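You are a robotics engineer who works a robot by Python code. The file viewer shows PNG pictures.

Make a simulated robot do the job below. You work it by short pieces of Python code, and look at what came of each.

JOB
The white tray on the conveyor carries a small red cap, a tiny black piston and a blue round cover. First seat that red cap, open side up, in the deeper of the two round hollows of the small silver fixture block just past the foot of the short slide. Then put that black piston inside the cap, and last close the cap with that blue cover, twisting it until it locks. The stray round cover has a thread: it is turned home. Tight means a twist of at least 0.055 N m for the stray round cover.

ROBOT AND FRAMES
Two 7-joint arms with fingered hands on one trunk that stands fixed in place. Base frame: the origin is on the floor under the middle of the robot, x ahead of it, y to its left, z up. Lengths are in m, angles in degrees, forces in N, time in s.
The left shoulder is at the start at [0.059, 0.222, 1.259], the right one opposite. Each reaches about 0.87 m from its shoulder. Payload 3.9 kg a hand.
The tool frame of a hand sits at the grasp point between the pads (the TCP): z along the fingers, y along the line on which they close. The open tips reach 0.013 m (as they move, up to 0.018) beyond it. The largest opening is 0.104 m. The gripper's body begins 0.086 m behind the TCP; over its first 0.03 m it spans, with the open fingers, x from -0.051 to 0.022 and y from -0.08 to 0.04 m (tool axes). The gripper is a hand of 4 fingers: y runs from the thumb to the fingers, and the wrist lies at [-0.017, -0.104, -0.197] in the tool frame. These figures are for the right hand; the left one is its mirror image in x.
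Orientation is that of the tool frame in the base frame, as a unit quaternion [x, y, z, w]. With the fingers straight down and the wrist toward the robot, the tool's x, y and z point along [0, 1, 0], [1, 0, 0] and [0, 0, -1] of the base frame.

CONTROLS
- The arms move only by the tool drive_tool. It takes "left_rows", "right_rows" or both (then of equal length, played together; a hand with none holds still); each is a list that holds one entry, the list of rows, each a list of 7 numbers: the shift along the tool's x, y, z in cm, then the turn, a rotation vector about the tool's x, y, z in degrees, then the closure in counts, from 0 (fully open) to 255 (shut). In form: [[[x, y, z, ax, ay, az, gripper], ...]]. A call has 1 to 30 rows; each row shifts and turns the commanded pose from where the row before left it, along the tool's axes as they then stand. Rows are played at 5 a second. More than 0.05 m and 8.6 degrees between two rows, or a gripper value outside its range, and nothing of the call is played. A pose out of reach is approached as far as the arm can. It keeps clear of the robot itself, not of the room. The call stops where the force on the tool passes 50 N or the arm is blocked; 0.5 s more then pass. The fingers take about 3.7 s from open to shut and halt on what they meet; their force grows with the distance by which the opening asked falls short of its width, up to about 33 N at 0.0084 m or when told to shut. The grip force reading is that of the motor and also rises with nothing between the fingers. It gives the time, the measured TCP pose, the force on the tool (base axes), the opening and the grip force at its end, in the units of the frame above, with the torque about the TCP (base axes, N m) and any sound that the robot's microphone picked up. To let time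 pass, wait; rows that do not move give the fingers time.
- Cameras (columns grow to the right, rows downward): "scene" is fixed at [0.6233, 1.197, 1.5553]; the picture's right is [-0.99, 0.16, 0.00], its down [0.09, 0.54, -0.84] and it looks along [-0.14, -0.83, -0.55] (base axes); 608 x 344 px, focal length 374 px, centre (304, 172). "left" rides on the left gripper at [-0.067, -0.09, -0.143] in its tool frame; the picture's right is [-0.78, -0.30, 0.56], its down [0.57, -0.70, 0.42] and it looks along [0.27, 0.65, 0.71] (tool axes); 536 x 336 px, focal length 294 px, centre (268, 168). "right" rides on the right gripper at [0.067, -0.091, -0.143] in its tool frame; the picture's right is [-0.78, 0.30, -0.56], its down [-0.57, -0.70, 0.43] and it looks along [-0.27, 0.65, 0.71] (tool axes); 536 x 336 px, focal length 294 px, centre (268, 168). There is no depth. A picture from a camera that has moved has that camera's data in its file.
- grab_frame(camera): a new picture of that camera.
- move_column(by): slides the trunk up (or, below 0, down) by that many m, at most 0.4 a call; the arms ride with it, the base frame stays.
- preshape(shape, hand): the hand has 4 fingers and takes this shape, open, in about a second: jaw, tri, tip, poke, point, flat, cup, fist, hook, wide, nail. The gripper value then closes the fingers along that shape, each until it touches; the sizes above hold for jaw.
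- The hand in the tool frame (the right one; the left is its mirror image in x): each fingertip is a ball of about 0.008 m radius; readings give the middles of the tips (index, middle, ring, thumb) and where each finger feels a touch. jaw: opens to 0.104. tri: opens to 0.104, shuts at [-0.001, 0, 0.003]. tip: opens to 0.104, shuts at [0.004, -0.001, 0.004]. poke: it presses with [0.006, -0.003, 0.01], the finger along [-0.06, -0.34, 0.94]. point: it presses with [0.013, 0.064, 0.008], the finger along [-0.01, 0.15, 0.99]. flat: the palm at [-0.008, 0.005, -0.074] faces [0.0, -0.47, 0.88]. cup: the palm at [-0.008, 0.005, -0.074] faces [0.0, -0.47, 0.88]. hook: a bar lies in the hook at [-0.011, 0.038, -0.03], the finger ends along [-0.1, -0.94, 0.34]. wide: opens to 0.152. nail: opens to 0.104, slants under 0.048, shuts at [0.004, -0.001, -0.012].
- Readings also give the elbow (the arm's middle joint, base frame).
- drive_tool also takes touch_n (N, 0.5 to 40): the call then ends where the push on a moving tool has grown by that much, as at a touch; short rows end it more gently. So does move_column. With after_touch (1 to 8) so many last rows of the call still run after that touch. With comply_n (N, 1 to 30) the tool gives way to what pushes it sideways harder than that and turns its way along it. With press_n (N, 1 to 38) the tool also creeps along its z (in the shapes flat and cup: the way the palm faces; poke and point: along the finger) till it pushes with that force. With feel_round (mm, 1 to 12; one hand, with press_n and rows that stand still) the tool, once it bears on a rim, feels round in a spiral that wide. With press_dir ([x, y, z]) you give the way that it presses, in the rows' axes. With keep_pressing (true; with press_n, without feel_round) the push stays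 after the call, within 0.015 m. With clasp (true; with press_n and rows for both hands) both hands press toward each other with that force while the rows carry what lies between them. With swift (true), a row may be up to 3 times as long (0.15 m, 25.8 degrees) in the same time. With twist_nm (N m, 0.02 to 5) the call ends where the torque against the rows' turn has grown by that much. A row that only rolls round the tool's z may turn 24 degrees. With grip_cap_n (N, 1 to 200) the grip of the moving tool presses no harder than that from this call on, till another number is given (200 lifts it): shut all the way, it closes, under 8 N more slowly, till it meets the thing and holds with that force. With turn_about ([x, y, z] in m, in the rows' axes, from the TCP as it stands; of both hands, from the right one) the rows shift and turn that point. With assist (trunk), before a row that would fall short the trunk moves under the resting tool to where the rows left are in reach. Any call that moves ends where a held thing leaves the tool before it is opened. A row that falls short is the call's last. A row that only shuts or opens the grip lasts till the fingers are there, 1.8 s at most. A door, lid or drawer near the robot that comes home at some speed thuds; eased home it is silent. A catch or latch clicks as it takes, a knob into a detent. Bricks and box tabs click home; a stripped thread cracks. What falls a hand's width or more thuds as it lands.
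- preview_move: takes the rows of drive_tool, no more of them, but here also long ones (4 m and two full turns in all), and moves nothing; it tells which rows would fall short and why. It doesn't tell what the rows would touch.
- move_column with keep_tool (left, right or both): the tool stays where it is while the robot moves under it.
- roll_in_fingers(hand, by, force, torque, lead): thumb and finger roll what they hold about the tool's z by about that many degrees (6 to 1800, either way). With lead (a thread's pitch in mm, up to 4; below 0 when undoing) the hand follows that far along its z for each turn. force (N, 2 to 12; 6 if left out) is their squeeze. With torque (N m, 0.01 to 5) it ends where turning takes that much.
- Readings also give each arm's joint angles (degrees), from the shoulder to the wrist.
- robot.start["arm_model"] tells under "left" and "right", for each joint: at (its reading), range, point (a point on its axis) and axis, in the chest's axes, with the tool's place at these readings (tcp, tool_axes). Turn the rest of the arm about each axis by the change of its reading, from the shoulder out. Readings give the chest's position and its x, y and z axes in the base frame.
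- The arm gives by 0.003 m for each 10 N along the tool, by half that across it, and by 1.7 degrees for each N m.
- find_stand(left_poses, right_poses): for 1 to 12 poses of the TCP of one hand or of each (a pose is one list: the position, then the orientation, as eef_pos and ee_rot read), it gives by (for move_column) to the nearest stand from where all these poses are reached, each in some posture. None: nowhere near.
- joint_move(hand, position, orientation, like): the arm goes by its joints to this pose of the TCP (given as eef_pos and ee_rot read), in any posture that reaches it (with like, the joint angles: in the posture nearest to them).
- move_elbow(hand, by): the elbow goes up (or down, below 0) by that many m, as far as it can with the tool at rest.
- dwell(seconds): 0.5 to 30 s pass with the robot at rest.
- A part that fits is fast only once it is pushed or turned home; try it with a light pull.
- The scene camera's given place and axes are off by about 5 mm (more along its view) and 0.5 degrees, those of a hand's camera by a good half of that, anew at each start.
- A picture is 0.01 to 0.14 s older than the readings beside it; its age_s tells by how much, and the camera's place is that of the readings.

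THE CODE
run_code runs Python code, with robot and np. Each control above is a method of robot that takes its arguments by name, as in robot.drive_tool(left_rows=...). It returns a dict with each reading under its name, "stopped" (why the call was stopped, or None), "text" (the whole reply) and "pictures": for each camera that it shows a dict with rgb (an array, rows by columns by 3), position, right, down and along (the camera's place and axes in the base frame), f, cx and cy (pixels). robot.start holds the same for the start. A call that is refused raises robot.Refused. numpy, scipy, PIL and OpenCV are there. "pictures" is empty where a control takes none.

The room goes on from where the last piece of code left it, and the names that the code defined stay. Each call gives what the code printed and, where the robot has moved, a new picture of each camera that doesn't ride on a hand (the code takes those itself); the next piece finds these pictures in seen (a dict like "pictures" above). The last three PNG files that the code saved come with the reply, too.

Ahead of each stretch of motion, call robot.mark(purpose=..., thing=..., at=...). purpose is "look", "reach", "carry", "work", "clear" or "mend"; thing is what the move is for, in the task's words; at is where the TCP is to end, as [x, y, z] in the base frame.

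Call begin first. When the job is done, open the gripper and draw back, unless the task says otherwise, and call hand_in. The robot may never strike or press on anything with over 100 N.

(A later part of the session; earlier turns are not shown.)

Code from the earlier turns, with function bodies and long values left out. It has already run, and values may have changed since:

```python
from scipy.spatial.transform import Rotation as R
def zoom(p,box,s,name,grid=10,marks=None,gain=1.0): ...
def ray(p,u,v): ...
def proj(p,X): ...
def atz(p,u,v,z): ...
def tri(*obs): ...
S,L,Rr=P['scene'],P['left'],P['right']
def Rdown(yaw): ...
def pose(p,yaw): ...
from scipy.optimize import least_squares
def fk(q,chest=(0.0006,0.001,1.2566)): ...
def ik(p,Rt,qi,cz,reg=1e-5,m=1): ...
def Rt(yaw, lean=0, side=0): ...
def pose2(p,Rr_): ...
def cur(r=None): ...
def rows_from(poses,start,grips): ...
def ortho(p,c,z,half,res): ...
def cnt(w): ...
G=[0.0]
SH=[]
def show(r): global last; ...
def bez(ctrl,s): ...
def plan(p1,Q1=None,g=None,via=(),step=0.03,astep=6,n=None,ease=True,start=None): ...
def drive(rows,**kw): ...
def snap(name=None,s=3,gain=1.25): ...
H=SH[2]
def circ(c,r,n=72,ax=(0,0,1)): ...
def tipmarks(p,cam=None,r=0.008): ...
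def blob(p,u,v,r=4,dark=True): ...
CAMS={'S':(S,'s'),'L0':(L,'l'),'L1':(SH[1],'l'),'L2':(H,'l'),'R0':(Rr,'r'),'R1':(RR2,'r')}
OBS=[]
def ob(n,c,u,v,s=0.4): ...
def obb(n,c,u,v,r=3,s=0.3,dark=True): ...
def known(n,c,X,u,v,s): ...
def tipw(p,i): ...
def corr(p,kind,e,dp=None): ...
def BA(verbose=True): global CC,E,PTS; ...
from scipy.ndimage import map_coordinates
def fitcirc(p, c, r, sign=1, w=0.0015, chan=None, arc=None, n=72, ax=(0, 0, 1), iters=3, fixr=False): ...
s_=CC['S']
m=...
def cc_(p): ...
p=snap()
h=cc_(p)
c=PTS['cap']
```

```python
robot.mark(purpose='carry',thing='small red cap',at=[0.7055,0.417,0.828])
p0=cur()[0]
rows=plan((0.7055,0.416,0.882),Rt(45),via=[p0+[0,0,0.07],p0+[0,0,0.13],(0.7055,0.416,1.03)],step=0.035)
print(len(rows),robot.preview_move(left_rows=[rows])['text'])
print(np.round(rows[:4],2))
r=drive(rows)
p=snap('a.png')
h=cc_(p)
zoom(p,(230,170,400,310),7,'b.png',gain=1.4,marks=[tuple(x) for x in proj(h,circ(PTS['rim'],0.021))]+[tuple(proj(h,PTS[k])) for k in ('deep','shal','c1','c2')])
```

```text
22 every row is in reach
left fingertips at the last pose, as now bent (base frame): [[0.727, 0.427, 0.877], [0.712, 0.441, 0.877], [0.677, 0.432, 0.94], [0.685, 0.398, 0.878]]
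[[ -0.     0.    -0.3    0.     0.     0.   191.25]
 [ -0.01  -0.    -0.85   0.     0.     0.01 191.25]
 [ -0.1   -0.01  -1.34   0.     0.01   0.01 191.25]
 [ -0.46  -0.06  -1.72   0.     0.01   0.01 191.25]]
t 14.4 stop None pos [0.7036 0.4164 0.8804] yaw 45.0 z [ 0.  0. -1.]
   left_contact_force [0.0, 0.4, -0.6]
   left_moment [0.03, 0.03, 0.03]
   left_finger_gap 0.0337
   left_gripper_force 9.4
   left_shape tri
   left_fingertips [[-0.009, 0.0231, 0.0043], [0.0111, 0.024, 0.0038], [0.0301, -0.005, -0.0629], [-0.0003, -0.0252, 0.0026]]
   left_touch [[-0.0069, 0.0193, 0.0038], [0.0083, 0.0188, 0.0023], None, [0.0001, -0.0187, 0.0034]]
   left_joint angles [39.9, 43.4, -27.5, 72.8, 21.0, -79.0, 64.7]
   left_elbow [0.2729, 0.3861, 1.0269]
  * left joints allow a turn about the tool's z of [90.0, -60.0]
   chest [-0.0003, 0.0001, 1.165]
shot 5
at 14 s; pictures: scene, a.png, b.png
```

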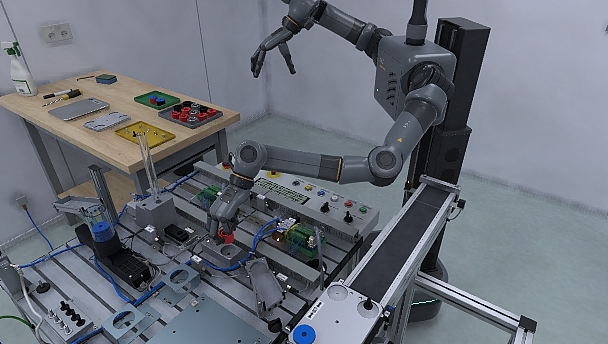

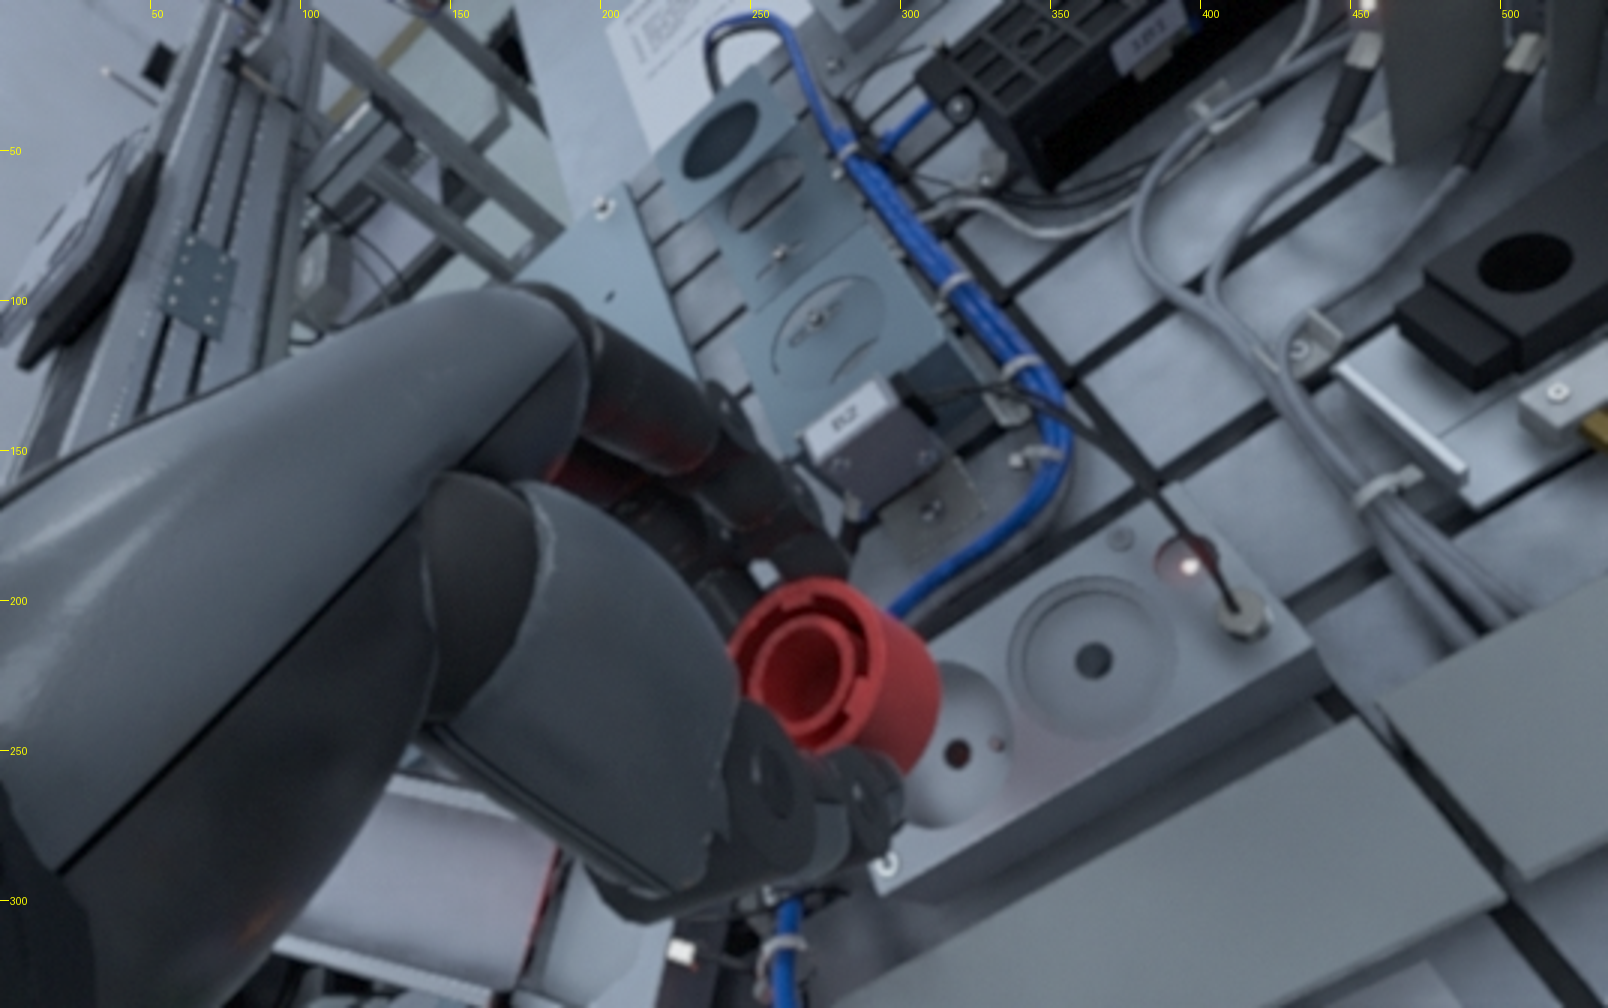

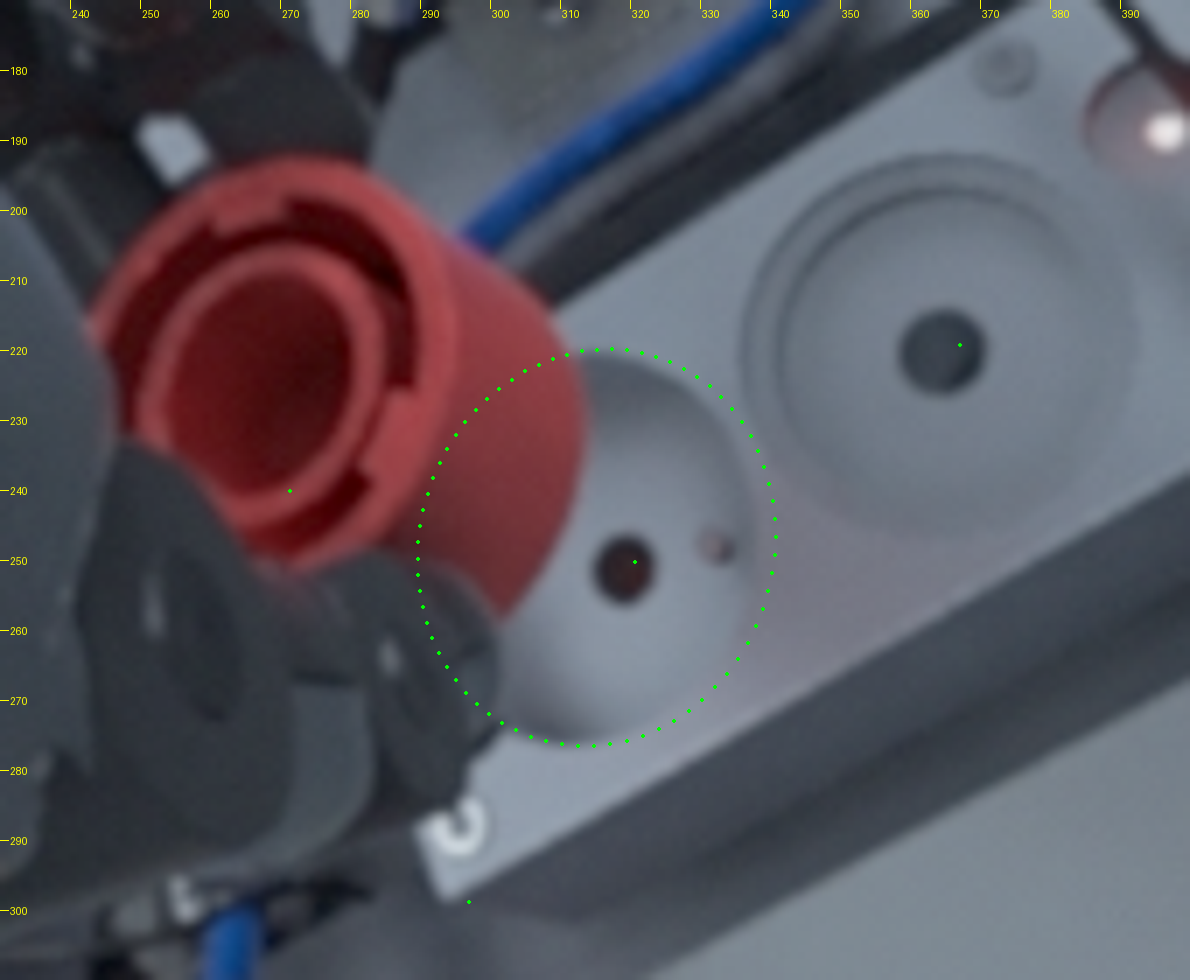

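```python
CAMS['L3']=(SH[3],'l');CAMS['L5']=(SH[5],'l')
OBS=[o for o in OBS if not(o[0]=='cap' and o[1]=='L2')]
for k,i in(('L2',2),('L3',3)):
    h=cc_(SH[i]);c=(fitcirc(h,PTS['cap'],0.0098,1)[0]+fitcirc(h,PTS['cap'],0.0128,-1)[0])/2
    ob('cap',k,*proj(h,c),.25)
obb('p3','L3',1187/3,214/3,4);obb('p4','L3',1105/3,146/3,4);obb('p4','L2',1148/3,228/3,4)
obb('deep','L5',230+625/7,170+570/7,8);obb('shal','L5',230+942/7,170+352/7,10)
ob('c2','L5',230+447/7,170+902/7,.6)
ob('blk','L5',1525/3,263/3,.6)
h=cc_(SH[5])
c,r_,e_=fitcirc(h,PTS['rim'],0.021,1,w=0.003,arc=[(-175,5)]);print(c,r_,e_)
ob('rim','L5',*proj(h,c),.5)
BA()
h=CC['L5']
print(fitcirc(h,PTS['rim'],0.021,1,w=0.002,arc=[(-175,5)]))
zoom(SH[5],(280,205,360,305),12,'b.png',gain=1.0,marks=[tuple(x) for x in proj(h,circ(PTS['rim'],0.0208))]+[tuple(proj(h,PTS[k])) for k in ('deep','shal','c1','c2')])
zoom(SH[5]['scene'],(195,205,265,275),16,'c.png',gain=1.3,marks=[tuple(x) for x in proj(CC['S'],circ(PTS['rim'],0.0208,24))])
zoom(SH[5]['scene'],(280,260,400,344),12,'a.png',gain=1.0)
```

```text
[0.7049 0.4192 0.8185] 0.02075 0.051
s [-1.6309 -2.0465  5.3235] [0.4398 0.1841 0.2072]
l [0.2961 0.4483 1.6501] [0.1019 0.13   0.1772]
r [-1.6296 -0.027   0.9541] [-0.1891 -0.1666  0.2124]
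blk [0.8453 0.3153 0.8113] [1.6 1.1 2.1]
c1 [0.6998 0.4565 0.8205] [1.6 1.6 2.5]
c2 [0.6661 0.4206 0.8186] [0.8 1.1 1.6]
cap [0.4751 0.711  0.9678] [0.5 1.  1.3]
cover [0.5566 0.793  0.9534] [0.7 1.3 1.4]
deep [0.7047 0.4183 0.8065] [0.7 1.  1.4]
estop [ 0.5394 -0.0133  0.8073] [1.9 2.5 4.5]
h4 [0.9416 0.258  0.8838] [8.2 3.2 7.7]
h5 [0.9082 0.2239 0.8833] [7.8 2.7 7.8]
lab [0.6421 0.179  0.8364] [1.5 1.3 2.4]
p1 [0.7786 0.5877 0.798 ] [1.2 1.3 1.9]
p2 [0.8263 0.636  0.7982] [1.3 1.2 1.9]
p3 [0.7293 0.7315 0.7996] [3.9 2.2 5. ]
p4 [0.7788 0.7804 0.7978] [5.5 3.3 6.1]
pdisc [0.4229 0.7495 0.9463] [0.9 1.4 1.7]
ptop [0.4229 0.7485 0.965 ] [1.1 1.5 2. ]
rim [0.7046 0.4183 0.8194] [0.8 1.1 1.5]
shal [0.7341 0.386  0.8155] [0.8 1.  1.4]
th [0.4919 0.7759 0.949 ] [0.5 1.2 1.4]
(array([0.7047, 0.4184, 0.8194]), np.float64(0.02072), 0.051)
at 14 s; pictures: b.png, c.png, a.png
```

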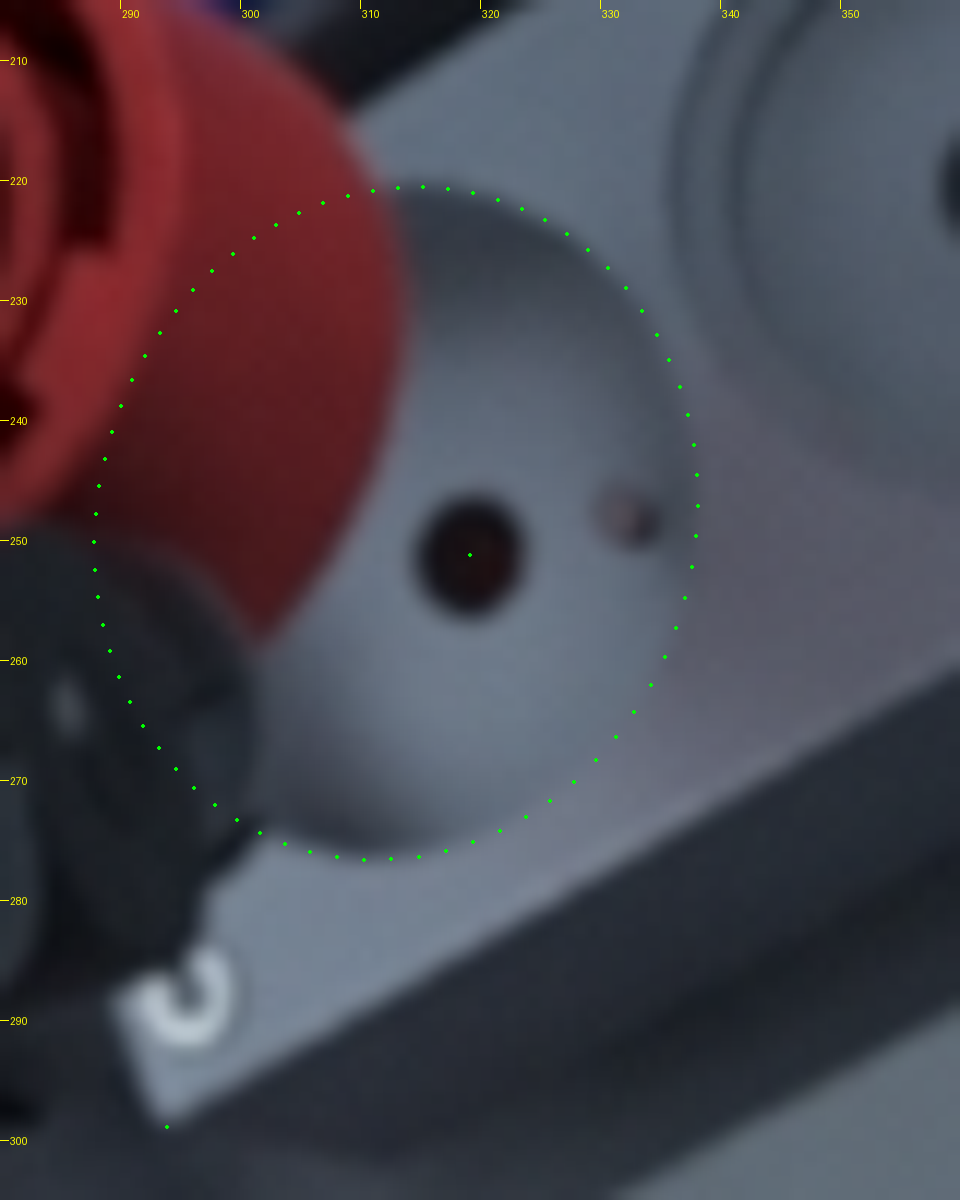

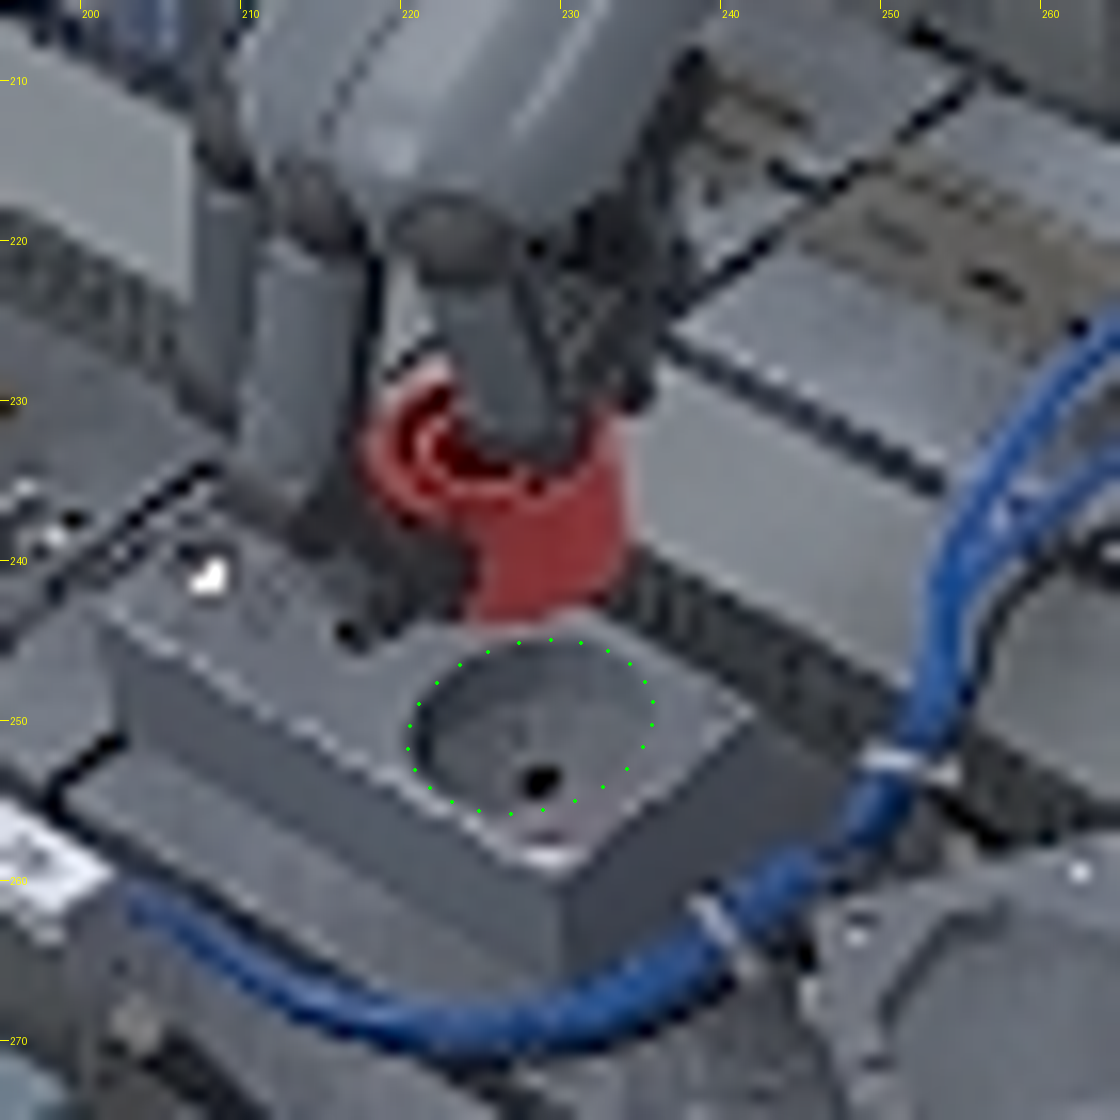

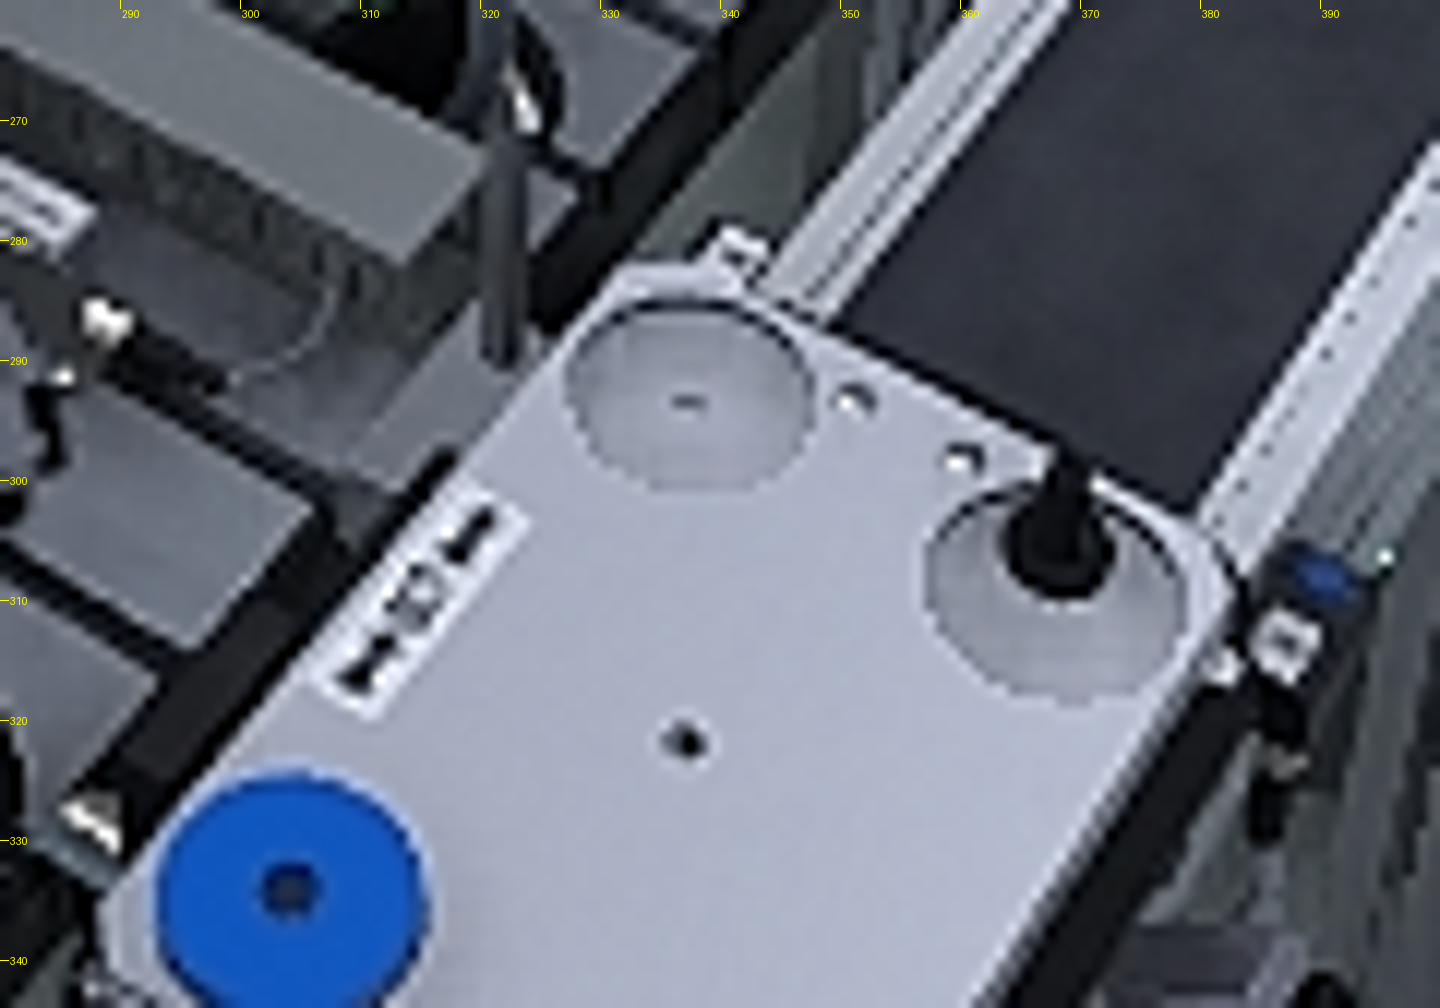

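```python
def edgepts(p,X,N,sign,chan=None,w=2.5):
    a=p['rgb'].astype(float); g=a.mean(2) if chan is None else a@np.array(chan,float)
    uv=proj(p,X); T=np.gradient(uv,axis=0); n=np.c_[T[:,1],-T[:,0]]; n/=np.linalg.norm(n,axis=1)[:,None]
    o=proj(p,X+N*1e-3)-uv; n*=np.sign((n*o).sum(1))[:,None]
    ds=np.linspace(-w,w,51); q=uv[:,None]+n[:,None]*ds[None,:,None]
    v=map_coordinates(g,[q[...,1].ravel()-.5,q[...,0].ravel()-.5],order=3,mode='nearest').reshape(len(X),-1)
    gr=sign*np.gradient(v,axis=1);k=gr.argmax(1);wt=np.clip(gr.max(1)/np.percentile(gr.max(1),60),0,1)*((k>0)&(k<50))
    return uv+n*ds[k][:,None],n,wt
def arc3(c,Rm,r,z,a0,a1):
    t=np.radians(np.arange(a0,a1,4.));D=Rm.apply(np.c_[np.cos(t),np.sin(t),0*t])
    return c+Rm.apply([0,0,z])+r*D,D
def side3(c,Rm,r,z0,z1,cam,sg):
    ax=Rm.apply([0,0,1]);d=cam['position']-c;d=d-ax*(d@ax);Ld=np.linalg.norm(d);d/=Ld
    nn=d*r/Ld+sg*np.cross(ax,d)*np.sqrt(1-(r/Ld)**2)
    z=np.linspace(z0,z1,12);return c+nn*r+np.outer(z,ax),np.tile(nn,(12,1))
RED=(1,-0.5,-0.5)
def capcurves(x,h,free):
    c=x[:3]/1000;Rm=R.from_rotvec([x[3],x[4],0],degrees=True);dz,r1,r2,r3,r4,hh=x[5:11]/1000
    cv=[(h,*arc3(c,Rm,r1,-dz,-130,170),1,None),(h,*arc3(c,Rm,r2,-dz,-65,150),-1,None),(h,*arc3(c,Rm,r3,0,-65,25),1,None),(h,*arc3(c,Rm,r3,0,58,105),1,None),(h,*arc3(c,Rm,r3,0,-135,-95),1,None),(h,*arc3(c,Rm,r4,0,-10,100),-1,RED),(h,*side3(c,Rm,r4,-0.002,-0.016,h,1),-1,RED)]
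    if free: cv+=[(h,*arc3(c,Rm,r4,-hh,-125,-25),-1,RED)]
    return cv
def fitmodel(curves,x0,sg,it=4):
    x=x0.copy()
    for _ in range(it):
        ed=[edgepts(*c) for c in curves(x)]
        def f(y):
            return np.r_[np.concatenate([((proj(c[0],c[1])-e[0])*e[1]).sum(1)*e[2]/0.4 for c,e in zip(curves(y),ed)]),(y-x0)/sg]
        s=least_squares(f,x,loss='soft_l1');x=s.x
    return x,np.sqrt(np.diag(np.linalg.inv(s.jac.T@s.jac)))
h3=cc_(SH[3]);h5=cc_(SH[5])
x3,sd=fitmodel(lambda x:capcurves(x,h3,False),np.r_[PTS['cap']*1000+[.5,.5,1.2],0,0,1.2,9.8,12.5,17,20,23],np.array([2,2,.3,.01,.01,1,1,1,1,1,1]))
print(x3,sd)
c5=SH[5]['tcp']+SH[5]['Q'].apply(SH[3]['Q'].inv().apply(x3[:3]/1000-SH[3]['tcp']))+[.001,.001,0]
for free in (False,True):
    x5,sd=fitmodel(lambda x:capcurves(x,h5,free),np.r_[c5*1000,0,0,x3[5:10],22],np.array([2,2,.7,6,6,.01,.01,.01,.01,.01,3]))
    print(x5,sd,x5[:3]/1000-SH[5]['tcp'])
zoom(SH[5],(230,180,330,270),11,'b.png',gain=1.3,marks=[tuple(u) for c in capcurves(x5,h5,True) for u in proj(h5,c[1])])
Rm=R.from_rotvec([x5[3],x5[4],0],degrees=True)
zoom(SH[5]['scene'],(205,220,250,262),24,'c.png',gain=1.3,marks=[tuple(u) for z in (0,-x5[10]/1000) for u in proj(CC['S'],arc3(x5[:3]/1000,Rm,.02,z,0,360)[0])])
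```

```text
[475.6605 711.3872 969.0195   0.      -0.0008   1.4601   9.7716  12.6085
  16.744   19.779   23.    ] [0.0592 0.2472 0.2974 0.01   0.01   0.1114 0.0473 0.0666 0.0714 0.0815
 1.    ]
[704.2096 417.3156 882.7137  -0.511    0.4879   1.4614   9.7715  12.6057
  16.7412  19.7824  22.    ] [0.1328 0.4857 0.6438 0.403  0.3646 0.0101 0.0098 0.0104 0.0105 0.0107
 3.    ] [0.0006 0.0009 0.0023]
[704.2179 417.342  882.681   -0.5033   0.5394   1.4614   9.7715  12.6058
  16.7411  19.7823  23.7676] [0.1296 0.474  0.6287 0.3871 0.3172 0.0101 0.0098 0.0104 0.0105 0.0107
 0.3933] [0.0006 0.0009 0.0023]
at 14 s; pictures: b.png, c.png
```

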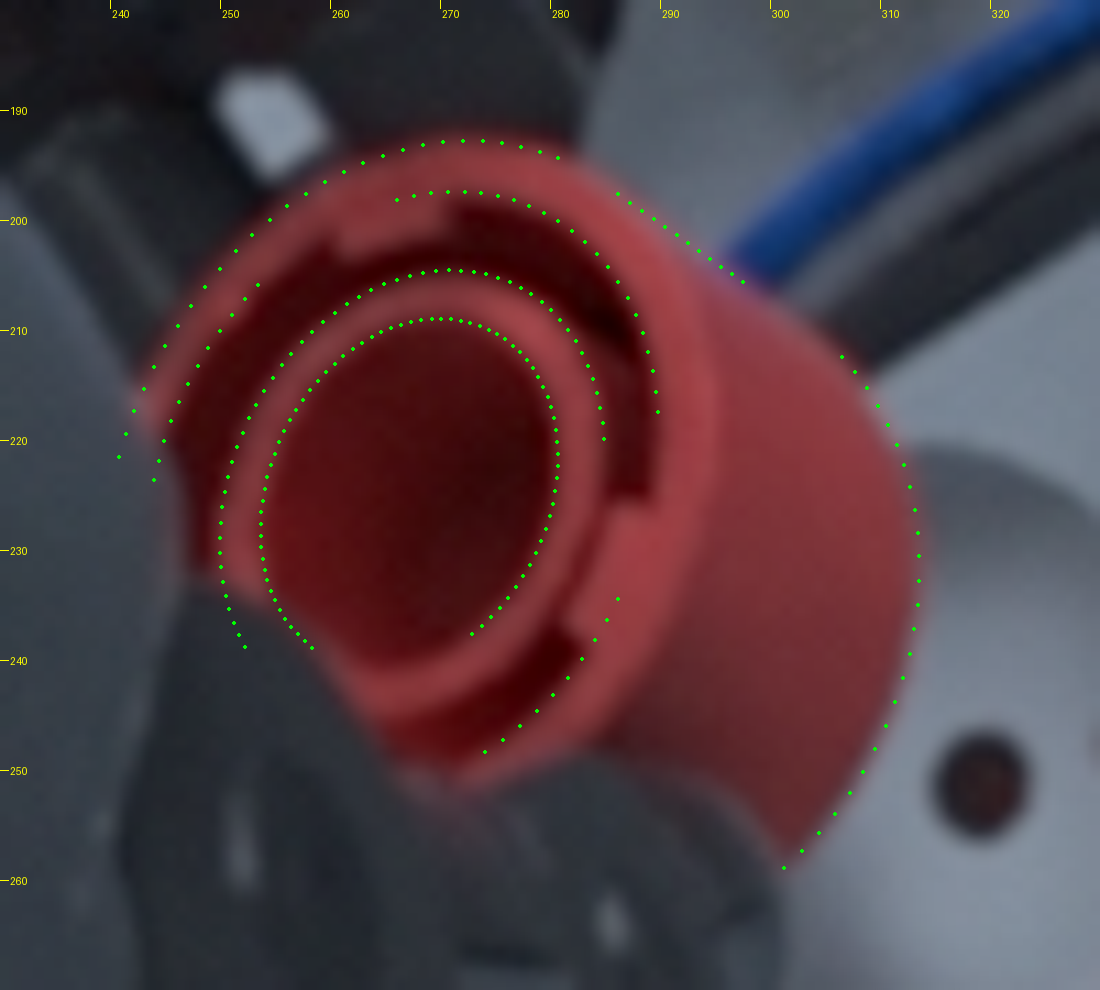

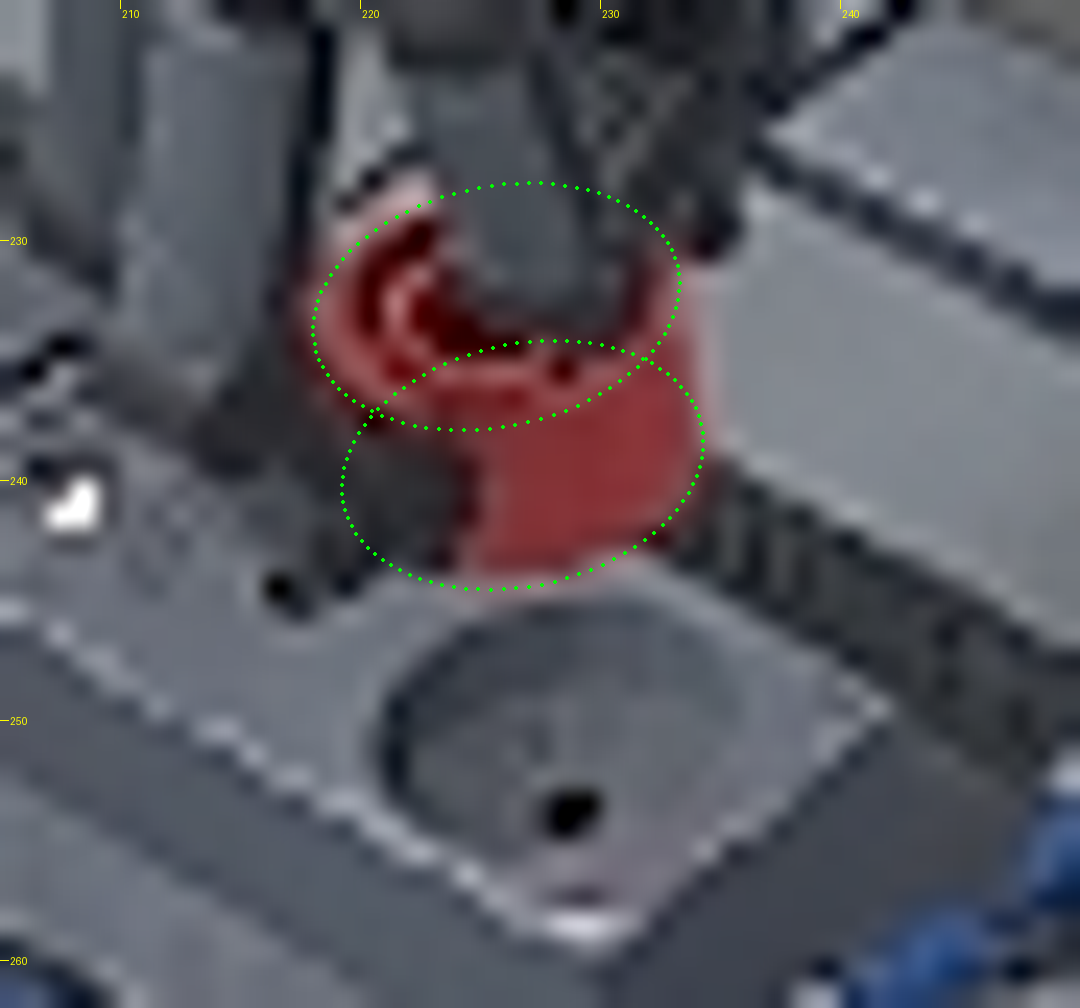

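```python
r=drive(plan((0.7043,0.4177,0.844),step=0.014))
p=snap()
h=cc_(p)
x6,sd=fitmodel(lambda x:capcurves(x,h,True),np.r_[(p['tcp']+x5[:3]/1000-SH[5]['tcp'])*1000,x5[3:]],np.array([2,2,.3,6,6,.01,.01,.01,.01,.01,.2]))
print(x6)
u,v=blob(p,*proj(h,PTS['shal']),12);print('shal',atz(h,u,v,PTS['shal'][2]),PTS['shal'],tri((h,u,v),(CC['L5'],*proj(CC['L5'],PTS['shal']))))
zoom(p,(230,160,400,310),7,'b.png',gain=1.4,marks=[tuple(x) for x in proj(h,circ(PTS['rim'],0.0208))]+[tuple(proj(h,PTS[k])) for k in ('deep','shal','c1','c2')])
zoom(p['scene'],(205,225,250,267),24,'c.png',gain=1.3,marks=[tuple(x) for x in proj(CC['S'],circ(PTS['rim'],0.0208,24))])
```

```text
t 15.7 stop None pos [0.704  0.418  0.8436] yaw 45.0 z [ 0.0011 -0.0026 -1.    ]
   left_contact_force [-0.6, 1.1, -0.1]
   left_moment [0.01, -0.03, 0.0]
   left_finger_gap 0.0337
   left_gripper_force 9.5
   left_shape tri
   left_fingertips [[-0.009, 0.0231, 0.0043], [0.0111, 0.024, 0.0038], [0.0301, -0.005, -0.0629], [-0.0003, -0.0252, 0.0026]]
   left_touch [[-0.0072, 0.0192, 0.004], [0.0092, 0.0187, 0.003], None, [-0.0003, -0.0191, 0.0026]]
   left_joint angles [38.3, 41.6, -28.8, 69.3, 19.3, -74.4, 65.7]
   left_elbow [0.2681, 0.3805, 1.0148]
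  * left joints allow a turn about the tool's z of [90.0, -50.0]
   chest [-0.0003, 0.0, 1.165]
shot 6
[705.7373 419.4685 846.945   -0.5071   0.0577   1.4616   9.7703  12.6045
  16.7396  19.787   24.5457]
shal [0.7357 0.3861 0.8155] [0.7341 0.386  0.8155] (array([0.7319, 0.3811, 0.8272]), [array([-0.76,  0.68]), array([ 0.7 , -0.53])])
at 16 s; pictures: scene, b.png, c.png
```

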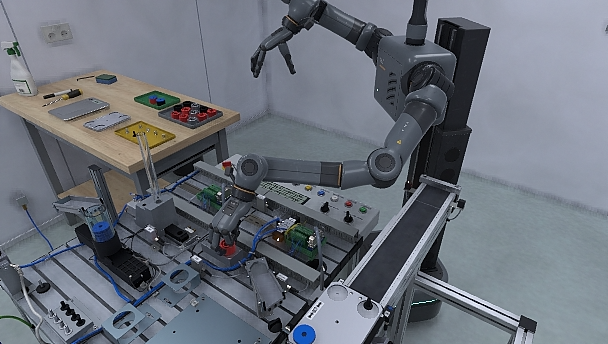

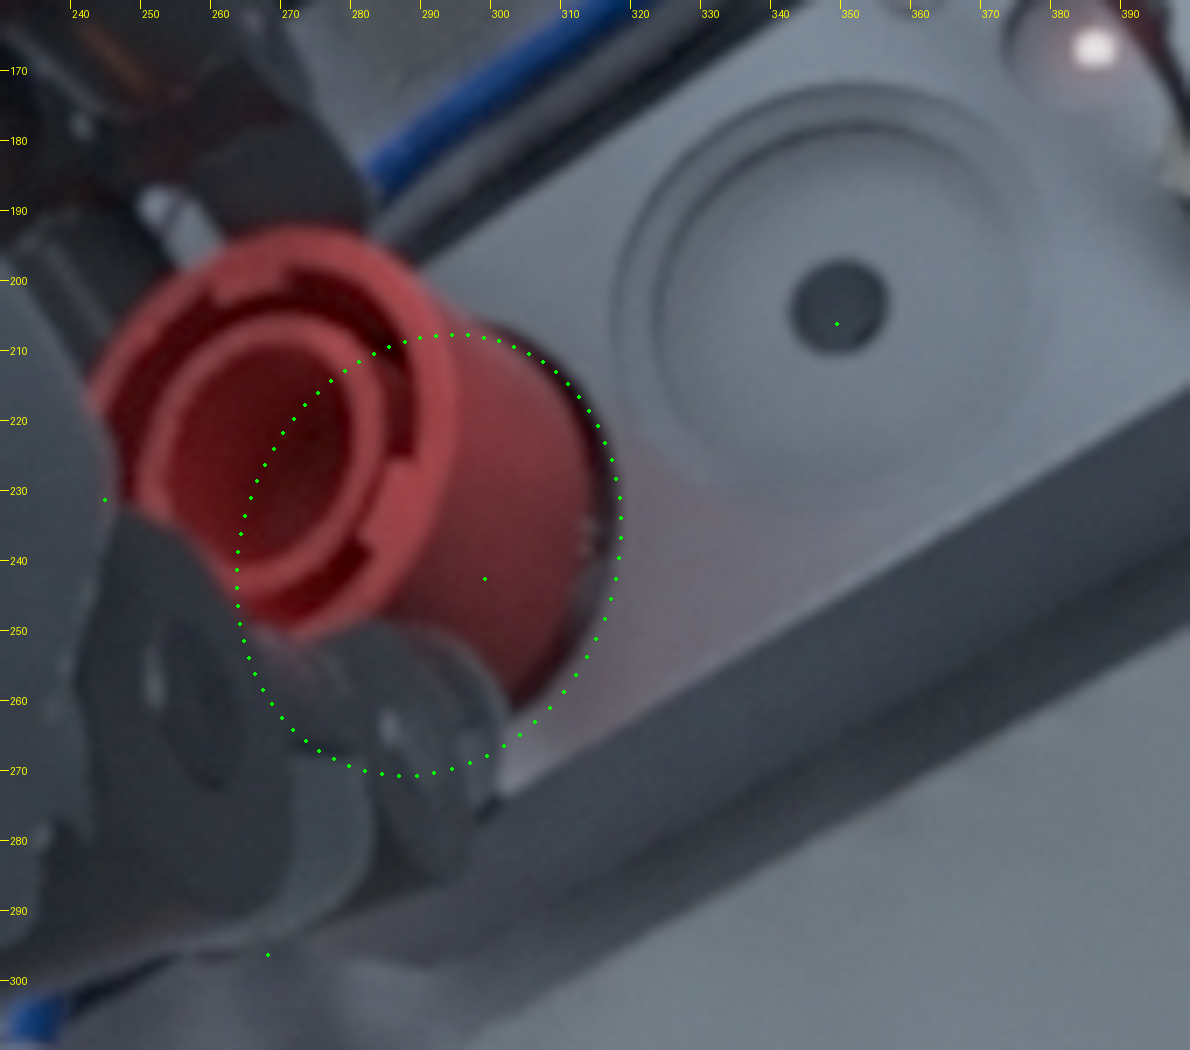

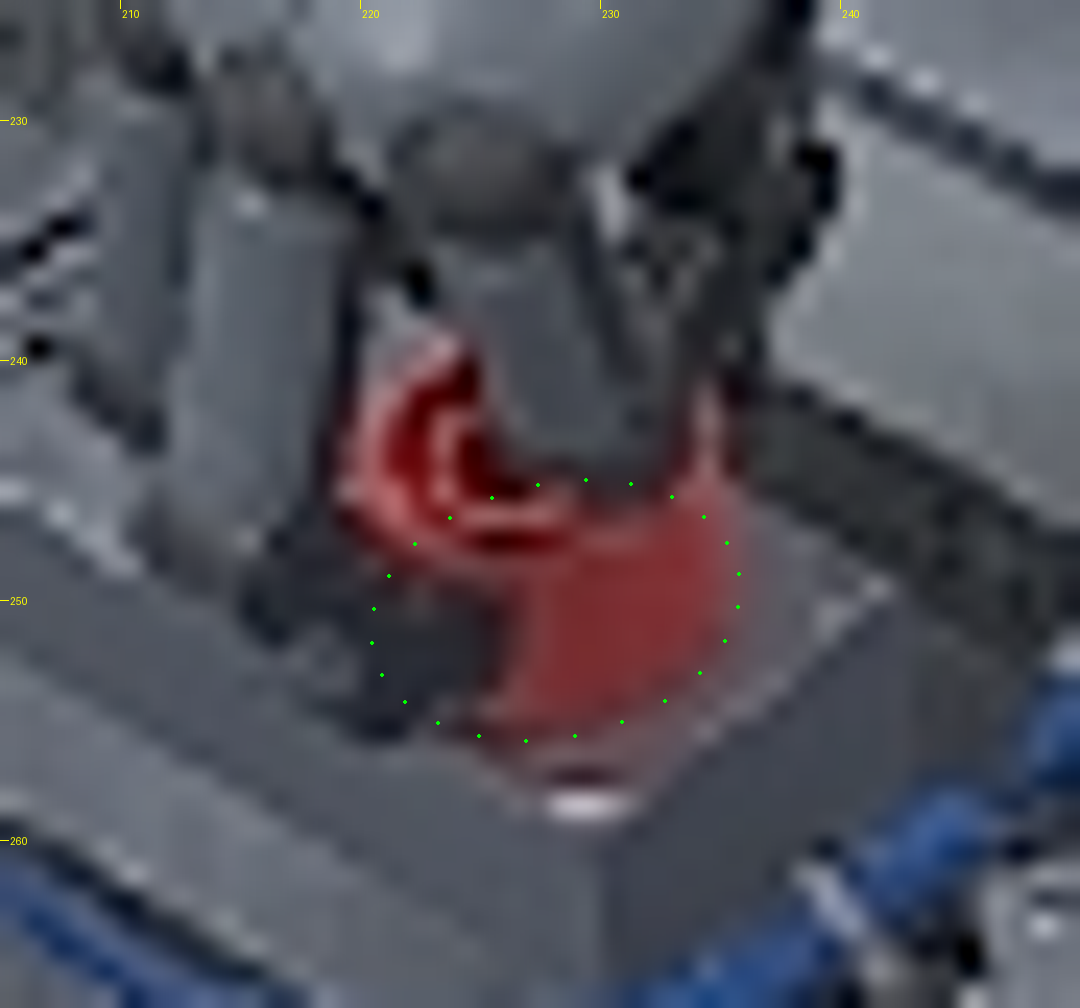

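```python
def rel(d,n=1,g=None,Q=None):
    Q=Q or cur()[1]
    return [[*map(float,Q.inv().apply(np.array(d))*100/n),0,0,0,float(G[0] if g is None else g)] for _ in range(n)]
r=drive(rel([0.0005,-0.0004,-0.002])+rel([0,0,-0.016],8),touch_n=3)
print(r['text'].split('\n')[0:2])
p=snap()
h=cc_(p)
x6,sd=fitmodel(lambda x:capcurves(x,h,False),np.r_[(p['tcp']+x5[:3]/1000-SH[5]['tcp'])*1000,x5[3:]],np.array([2,2,1,6,6,.01,.01,.01,.01,.01,.2]))
print(x6)
zoom(p,(230,160,400,310),7,'b.png',gain=1.4)
zoom(p['scene'],(205,225,250,267),24,'c.png',gain=1.3)
```

```text
t 17.9 stop stopped in row 9 (left hand): the force on the tool changed by as much as was asked; the commanded pose now lies on the row's line, as far along as the tool got pos [0.7059 0.4174 0.8329] yaw 45.0 z [ 0.0037 -0.0015 -1.    ]
   left_contact_force [0.1, 0.4, 0.7]
   left_moment [0.04, -0.01, -0.03]
   left_finger_gap 0.0326
   left_gripper_force 10.3
   left_shape tri
   left_fingertips [[-0.009, 0.0231, 0.0043], [0.0109, 0.0245, 0.0032], [0.0299, -0.004, -0.0637], [-0.0003, -0.0252, 0.0026]]
   left_touch [[-0.0075, 0.0191, 0.0037], [0.009, 0.02, 0.005], None, [-0.0002, -0.0186, 0.0035]]
   left_joint angles [38.2, 40.8, -29.3, 67.7, 18.5, -72.9, 66.1]
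   left_elbow [0.2673, 0.3779, 1.0112]
  * left joints allow a turn about the tool's z of [90.0, -50.0]
  * stopped in row 9 (left hand) the force on the tool changed by as much as was asked; the commanded pose now lies on the row's line, as far along as the tool got
   chest [-0.0005, -0.0001, 1.165]
['time: 17.9', 'left_eef_pos: [0.7059, 0.4174, 0.8329]']
shot 7
[704.5688 417.2984 835.0483   0.8123   0.1155   1.463    9.7697  12.6005
  16.7409  19.7866  23.7676]
at 18 s; pictures: scene, b.png, c.png
```

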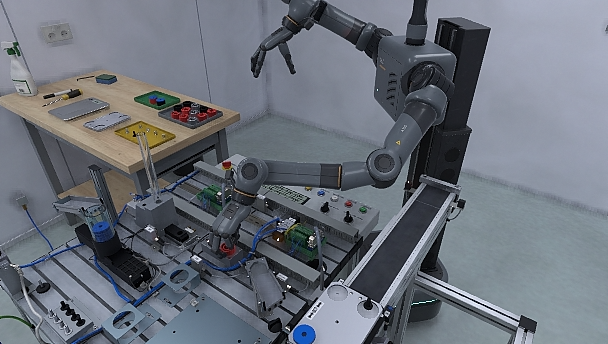

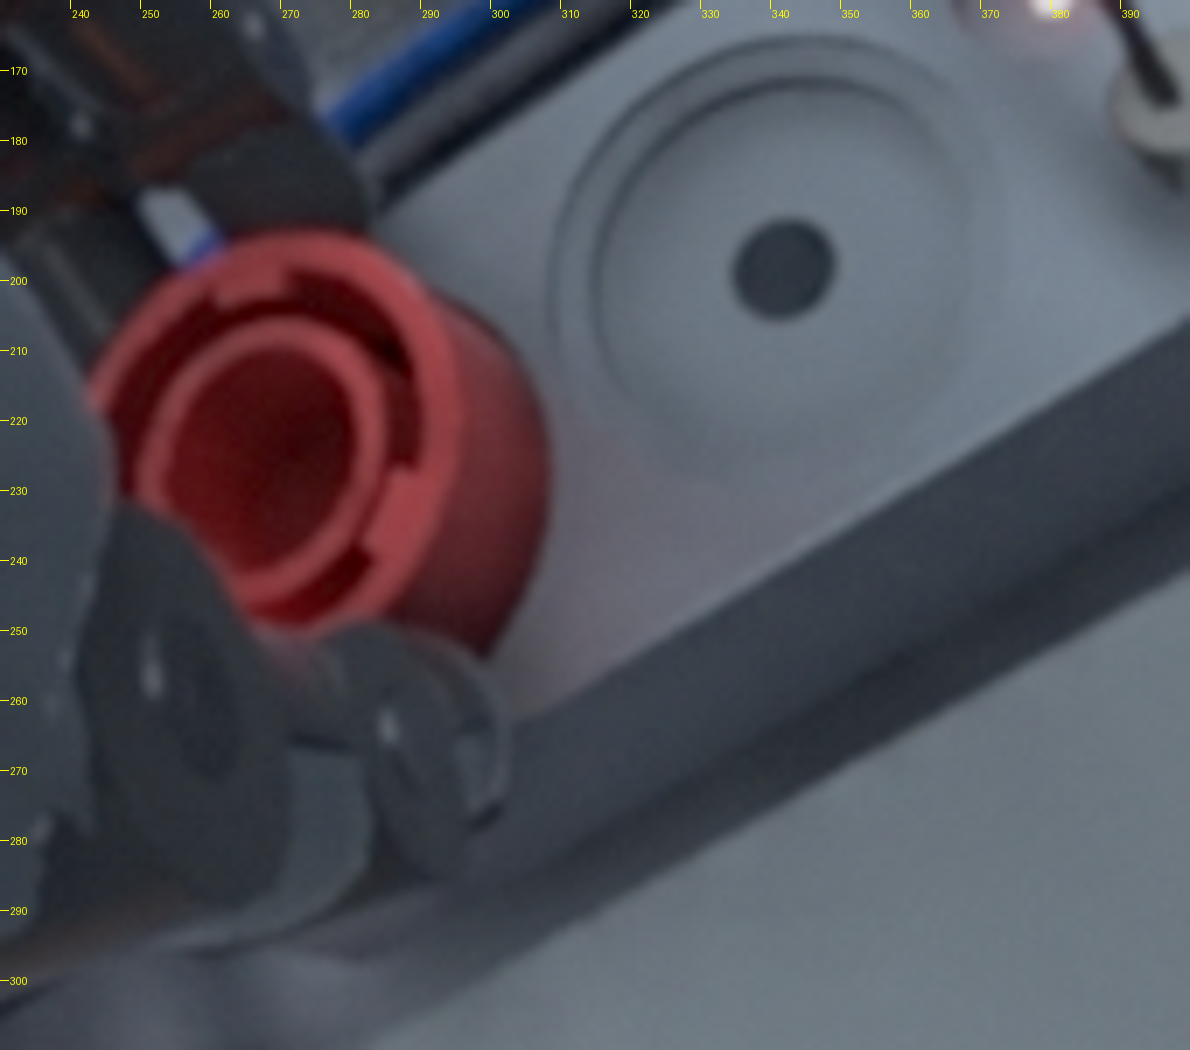

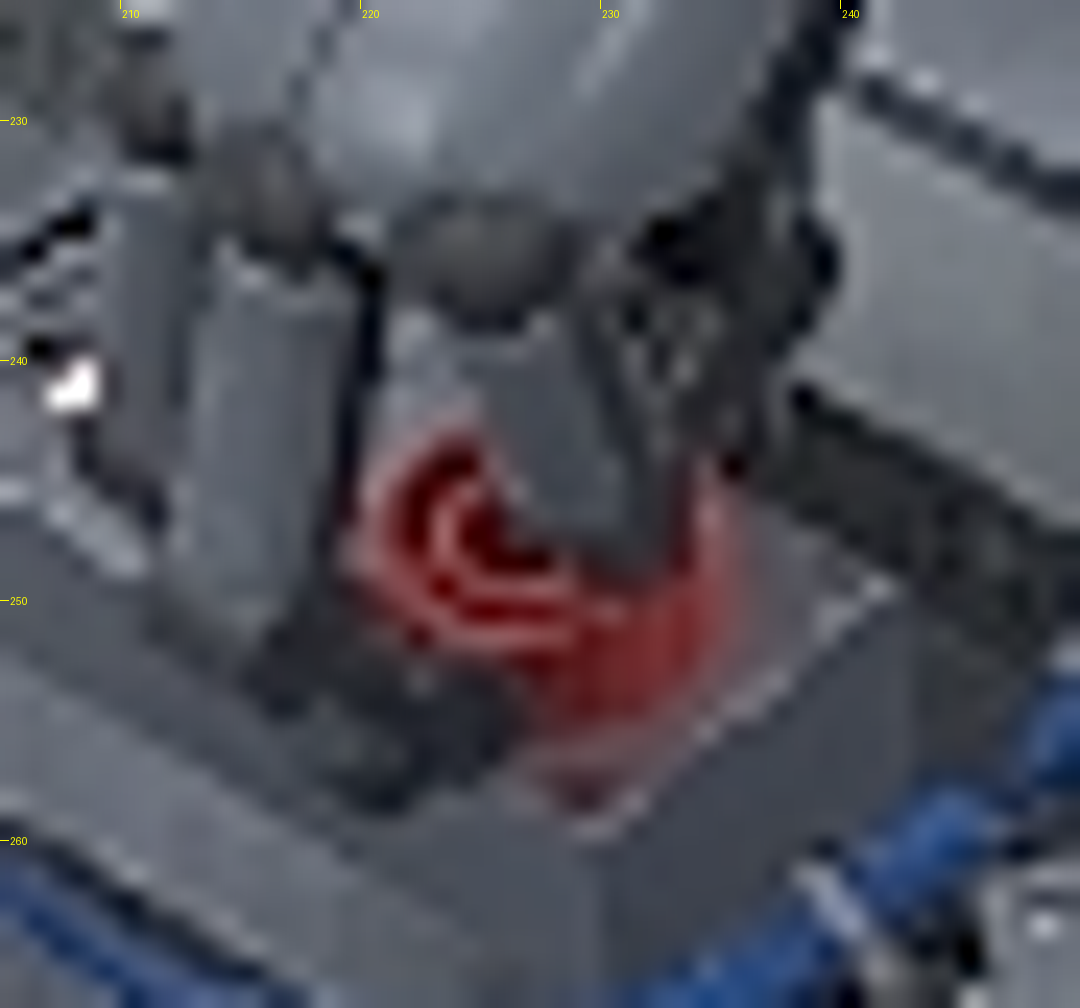

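```python
robot.mark(purpose='clear',thing='small red cap',at=[0.705,0.418,0.833])
r=drive([[0,0,0,0,0,0,cnt(0.048)]])
p=snap()
h=cc_(p)
for dz in (0,3,5):
    x8,sd=fitmodel(lambda x:capcurves(x,h,False),np.r_[704.7,418,835-dz,0,0,x5[5:]],np.array([1,1,3,6,6,.01,.01,.01,.01,.01,.2]),it=6)
    print(x8[:5],sd[:5])
u,v=blob(p,*proj(h,PTS['shal']),12);print('shal',atz(h,u,v,PTS['shal'][2]),PTS['shal'])
zoom(p,(230,160,400,310),7,'b.png',gain=1.4,marks=[tuple(u) for c in capcurves(x8,h,False) for u in proj(h,c[1])])
zoom(p['scene'],(205,225,250,267),24,'c.png',gain=1.3)
zoom(robot.grab_frame(camera='right')['pictures']['right'],(0,220,180,320),6,'a.png')
```

```text
t 19.4 stop None pos [0.706  0.4173 0.8324] yaw 45.0 z [ 0.0011 -0.0026 -1.    ]
   left_contact_force [0.8, -0.9, -0.6]
   left_mean force [-0.19, 0.13, 0.46]
   left_moment [-0.02, -0.01, 0.0]
   left_finger_gap 0.0473
   left_gripper_force 0.0
   left_shape tri
   left_fingertips [[-0.0104, 0.0307, 0.0036], [0.0105, 0.0315, 0.0038], [0.0305, -0.0068, -0.0545], [0.0007, -0.0334, 0.003]]
   left_joint angles [38.2, 40.8, -29.3, 67.7, 18.6, -72.9, 66.1]
   left_elbow [0.2673, 0.3779, 1.0112]
  * left joints allow a turn about the tool's z of [90.0, -50.0]
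   chest [-0.0003, 0.0, 1.165]
shot 8
[703.6585 417.2653 831.2734  -0.4126  -1.0709] [0.1281 0.4915 0.6576 0.4563 0.3937]
[703.7308 417.5629 830.8919  -0.0731  -0.6416] [0.1247 0.479  0.6436 0.4517 0.3912]
[703.754  417.6461 830.7785   0.0091  -0.6609] [0.1236 0.4742 0.6373 0.4493 0.3936]
shal [0.7341 0.3844 0.8155] [0.7341 0.386  0.8155]
at 19 s; pictures: scene, b.png, c.png, a.png
```

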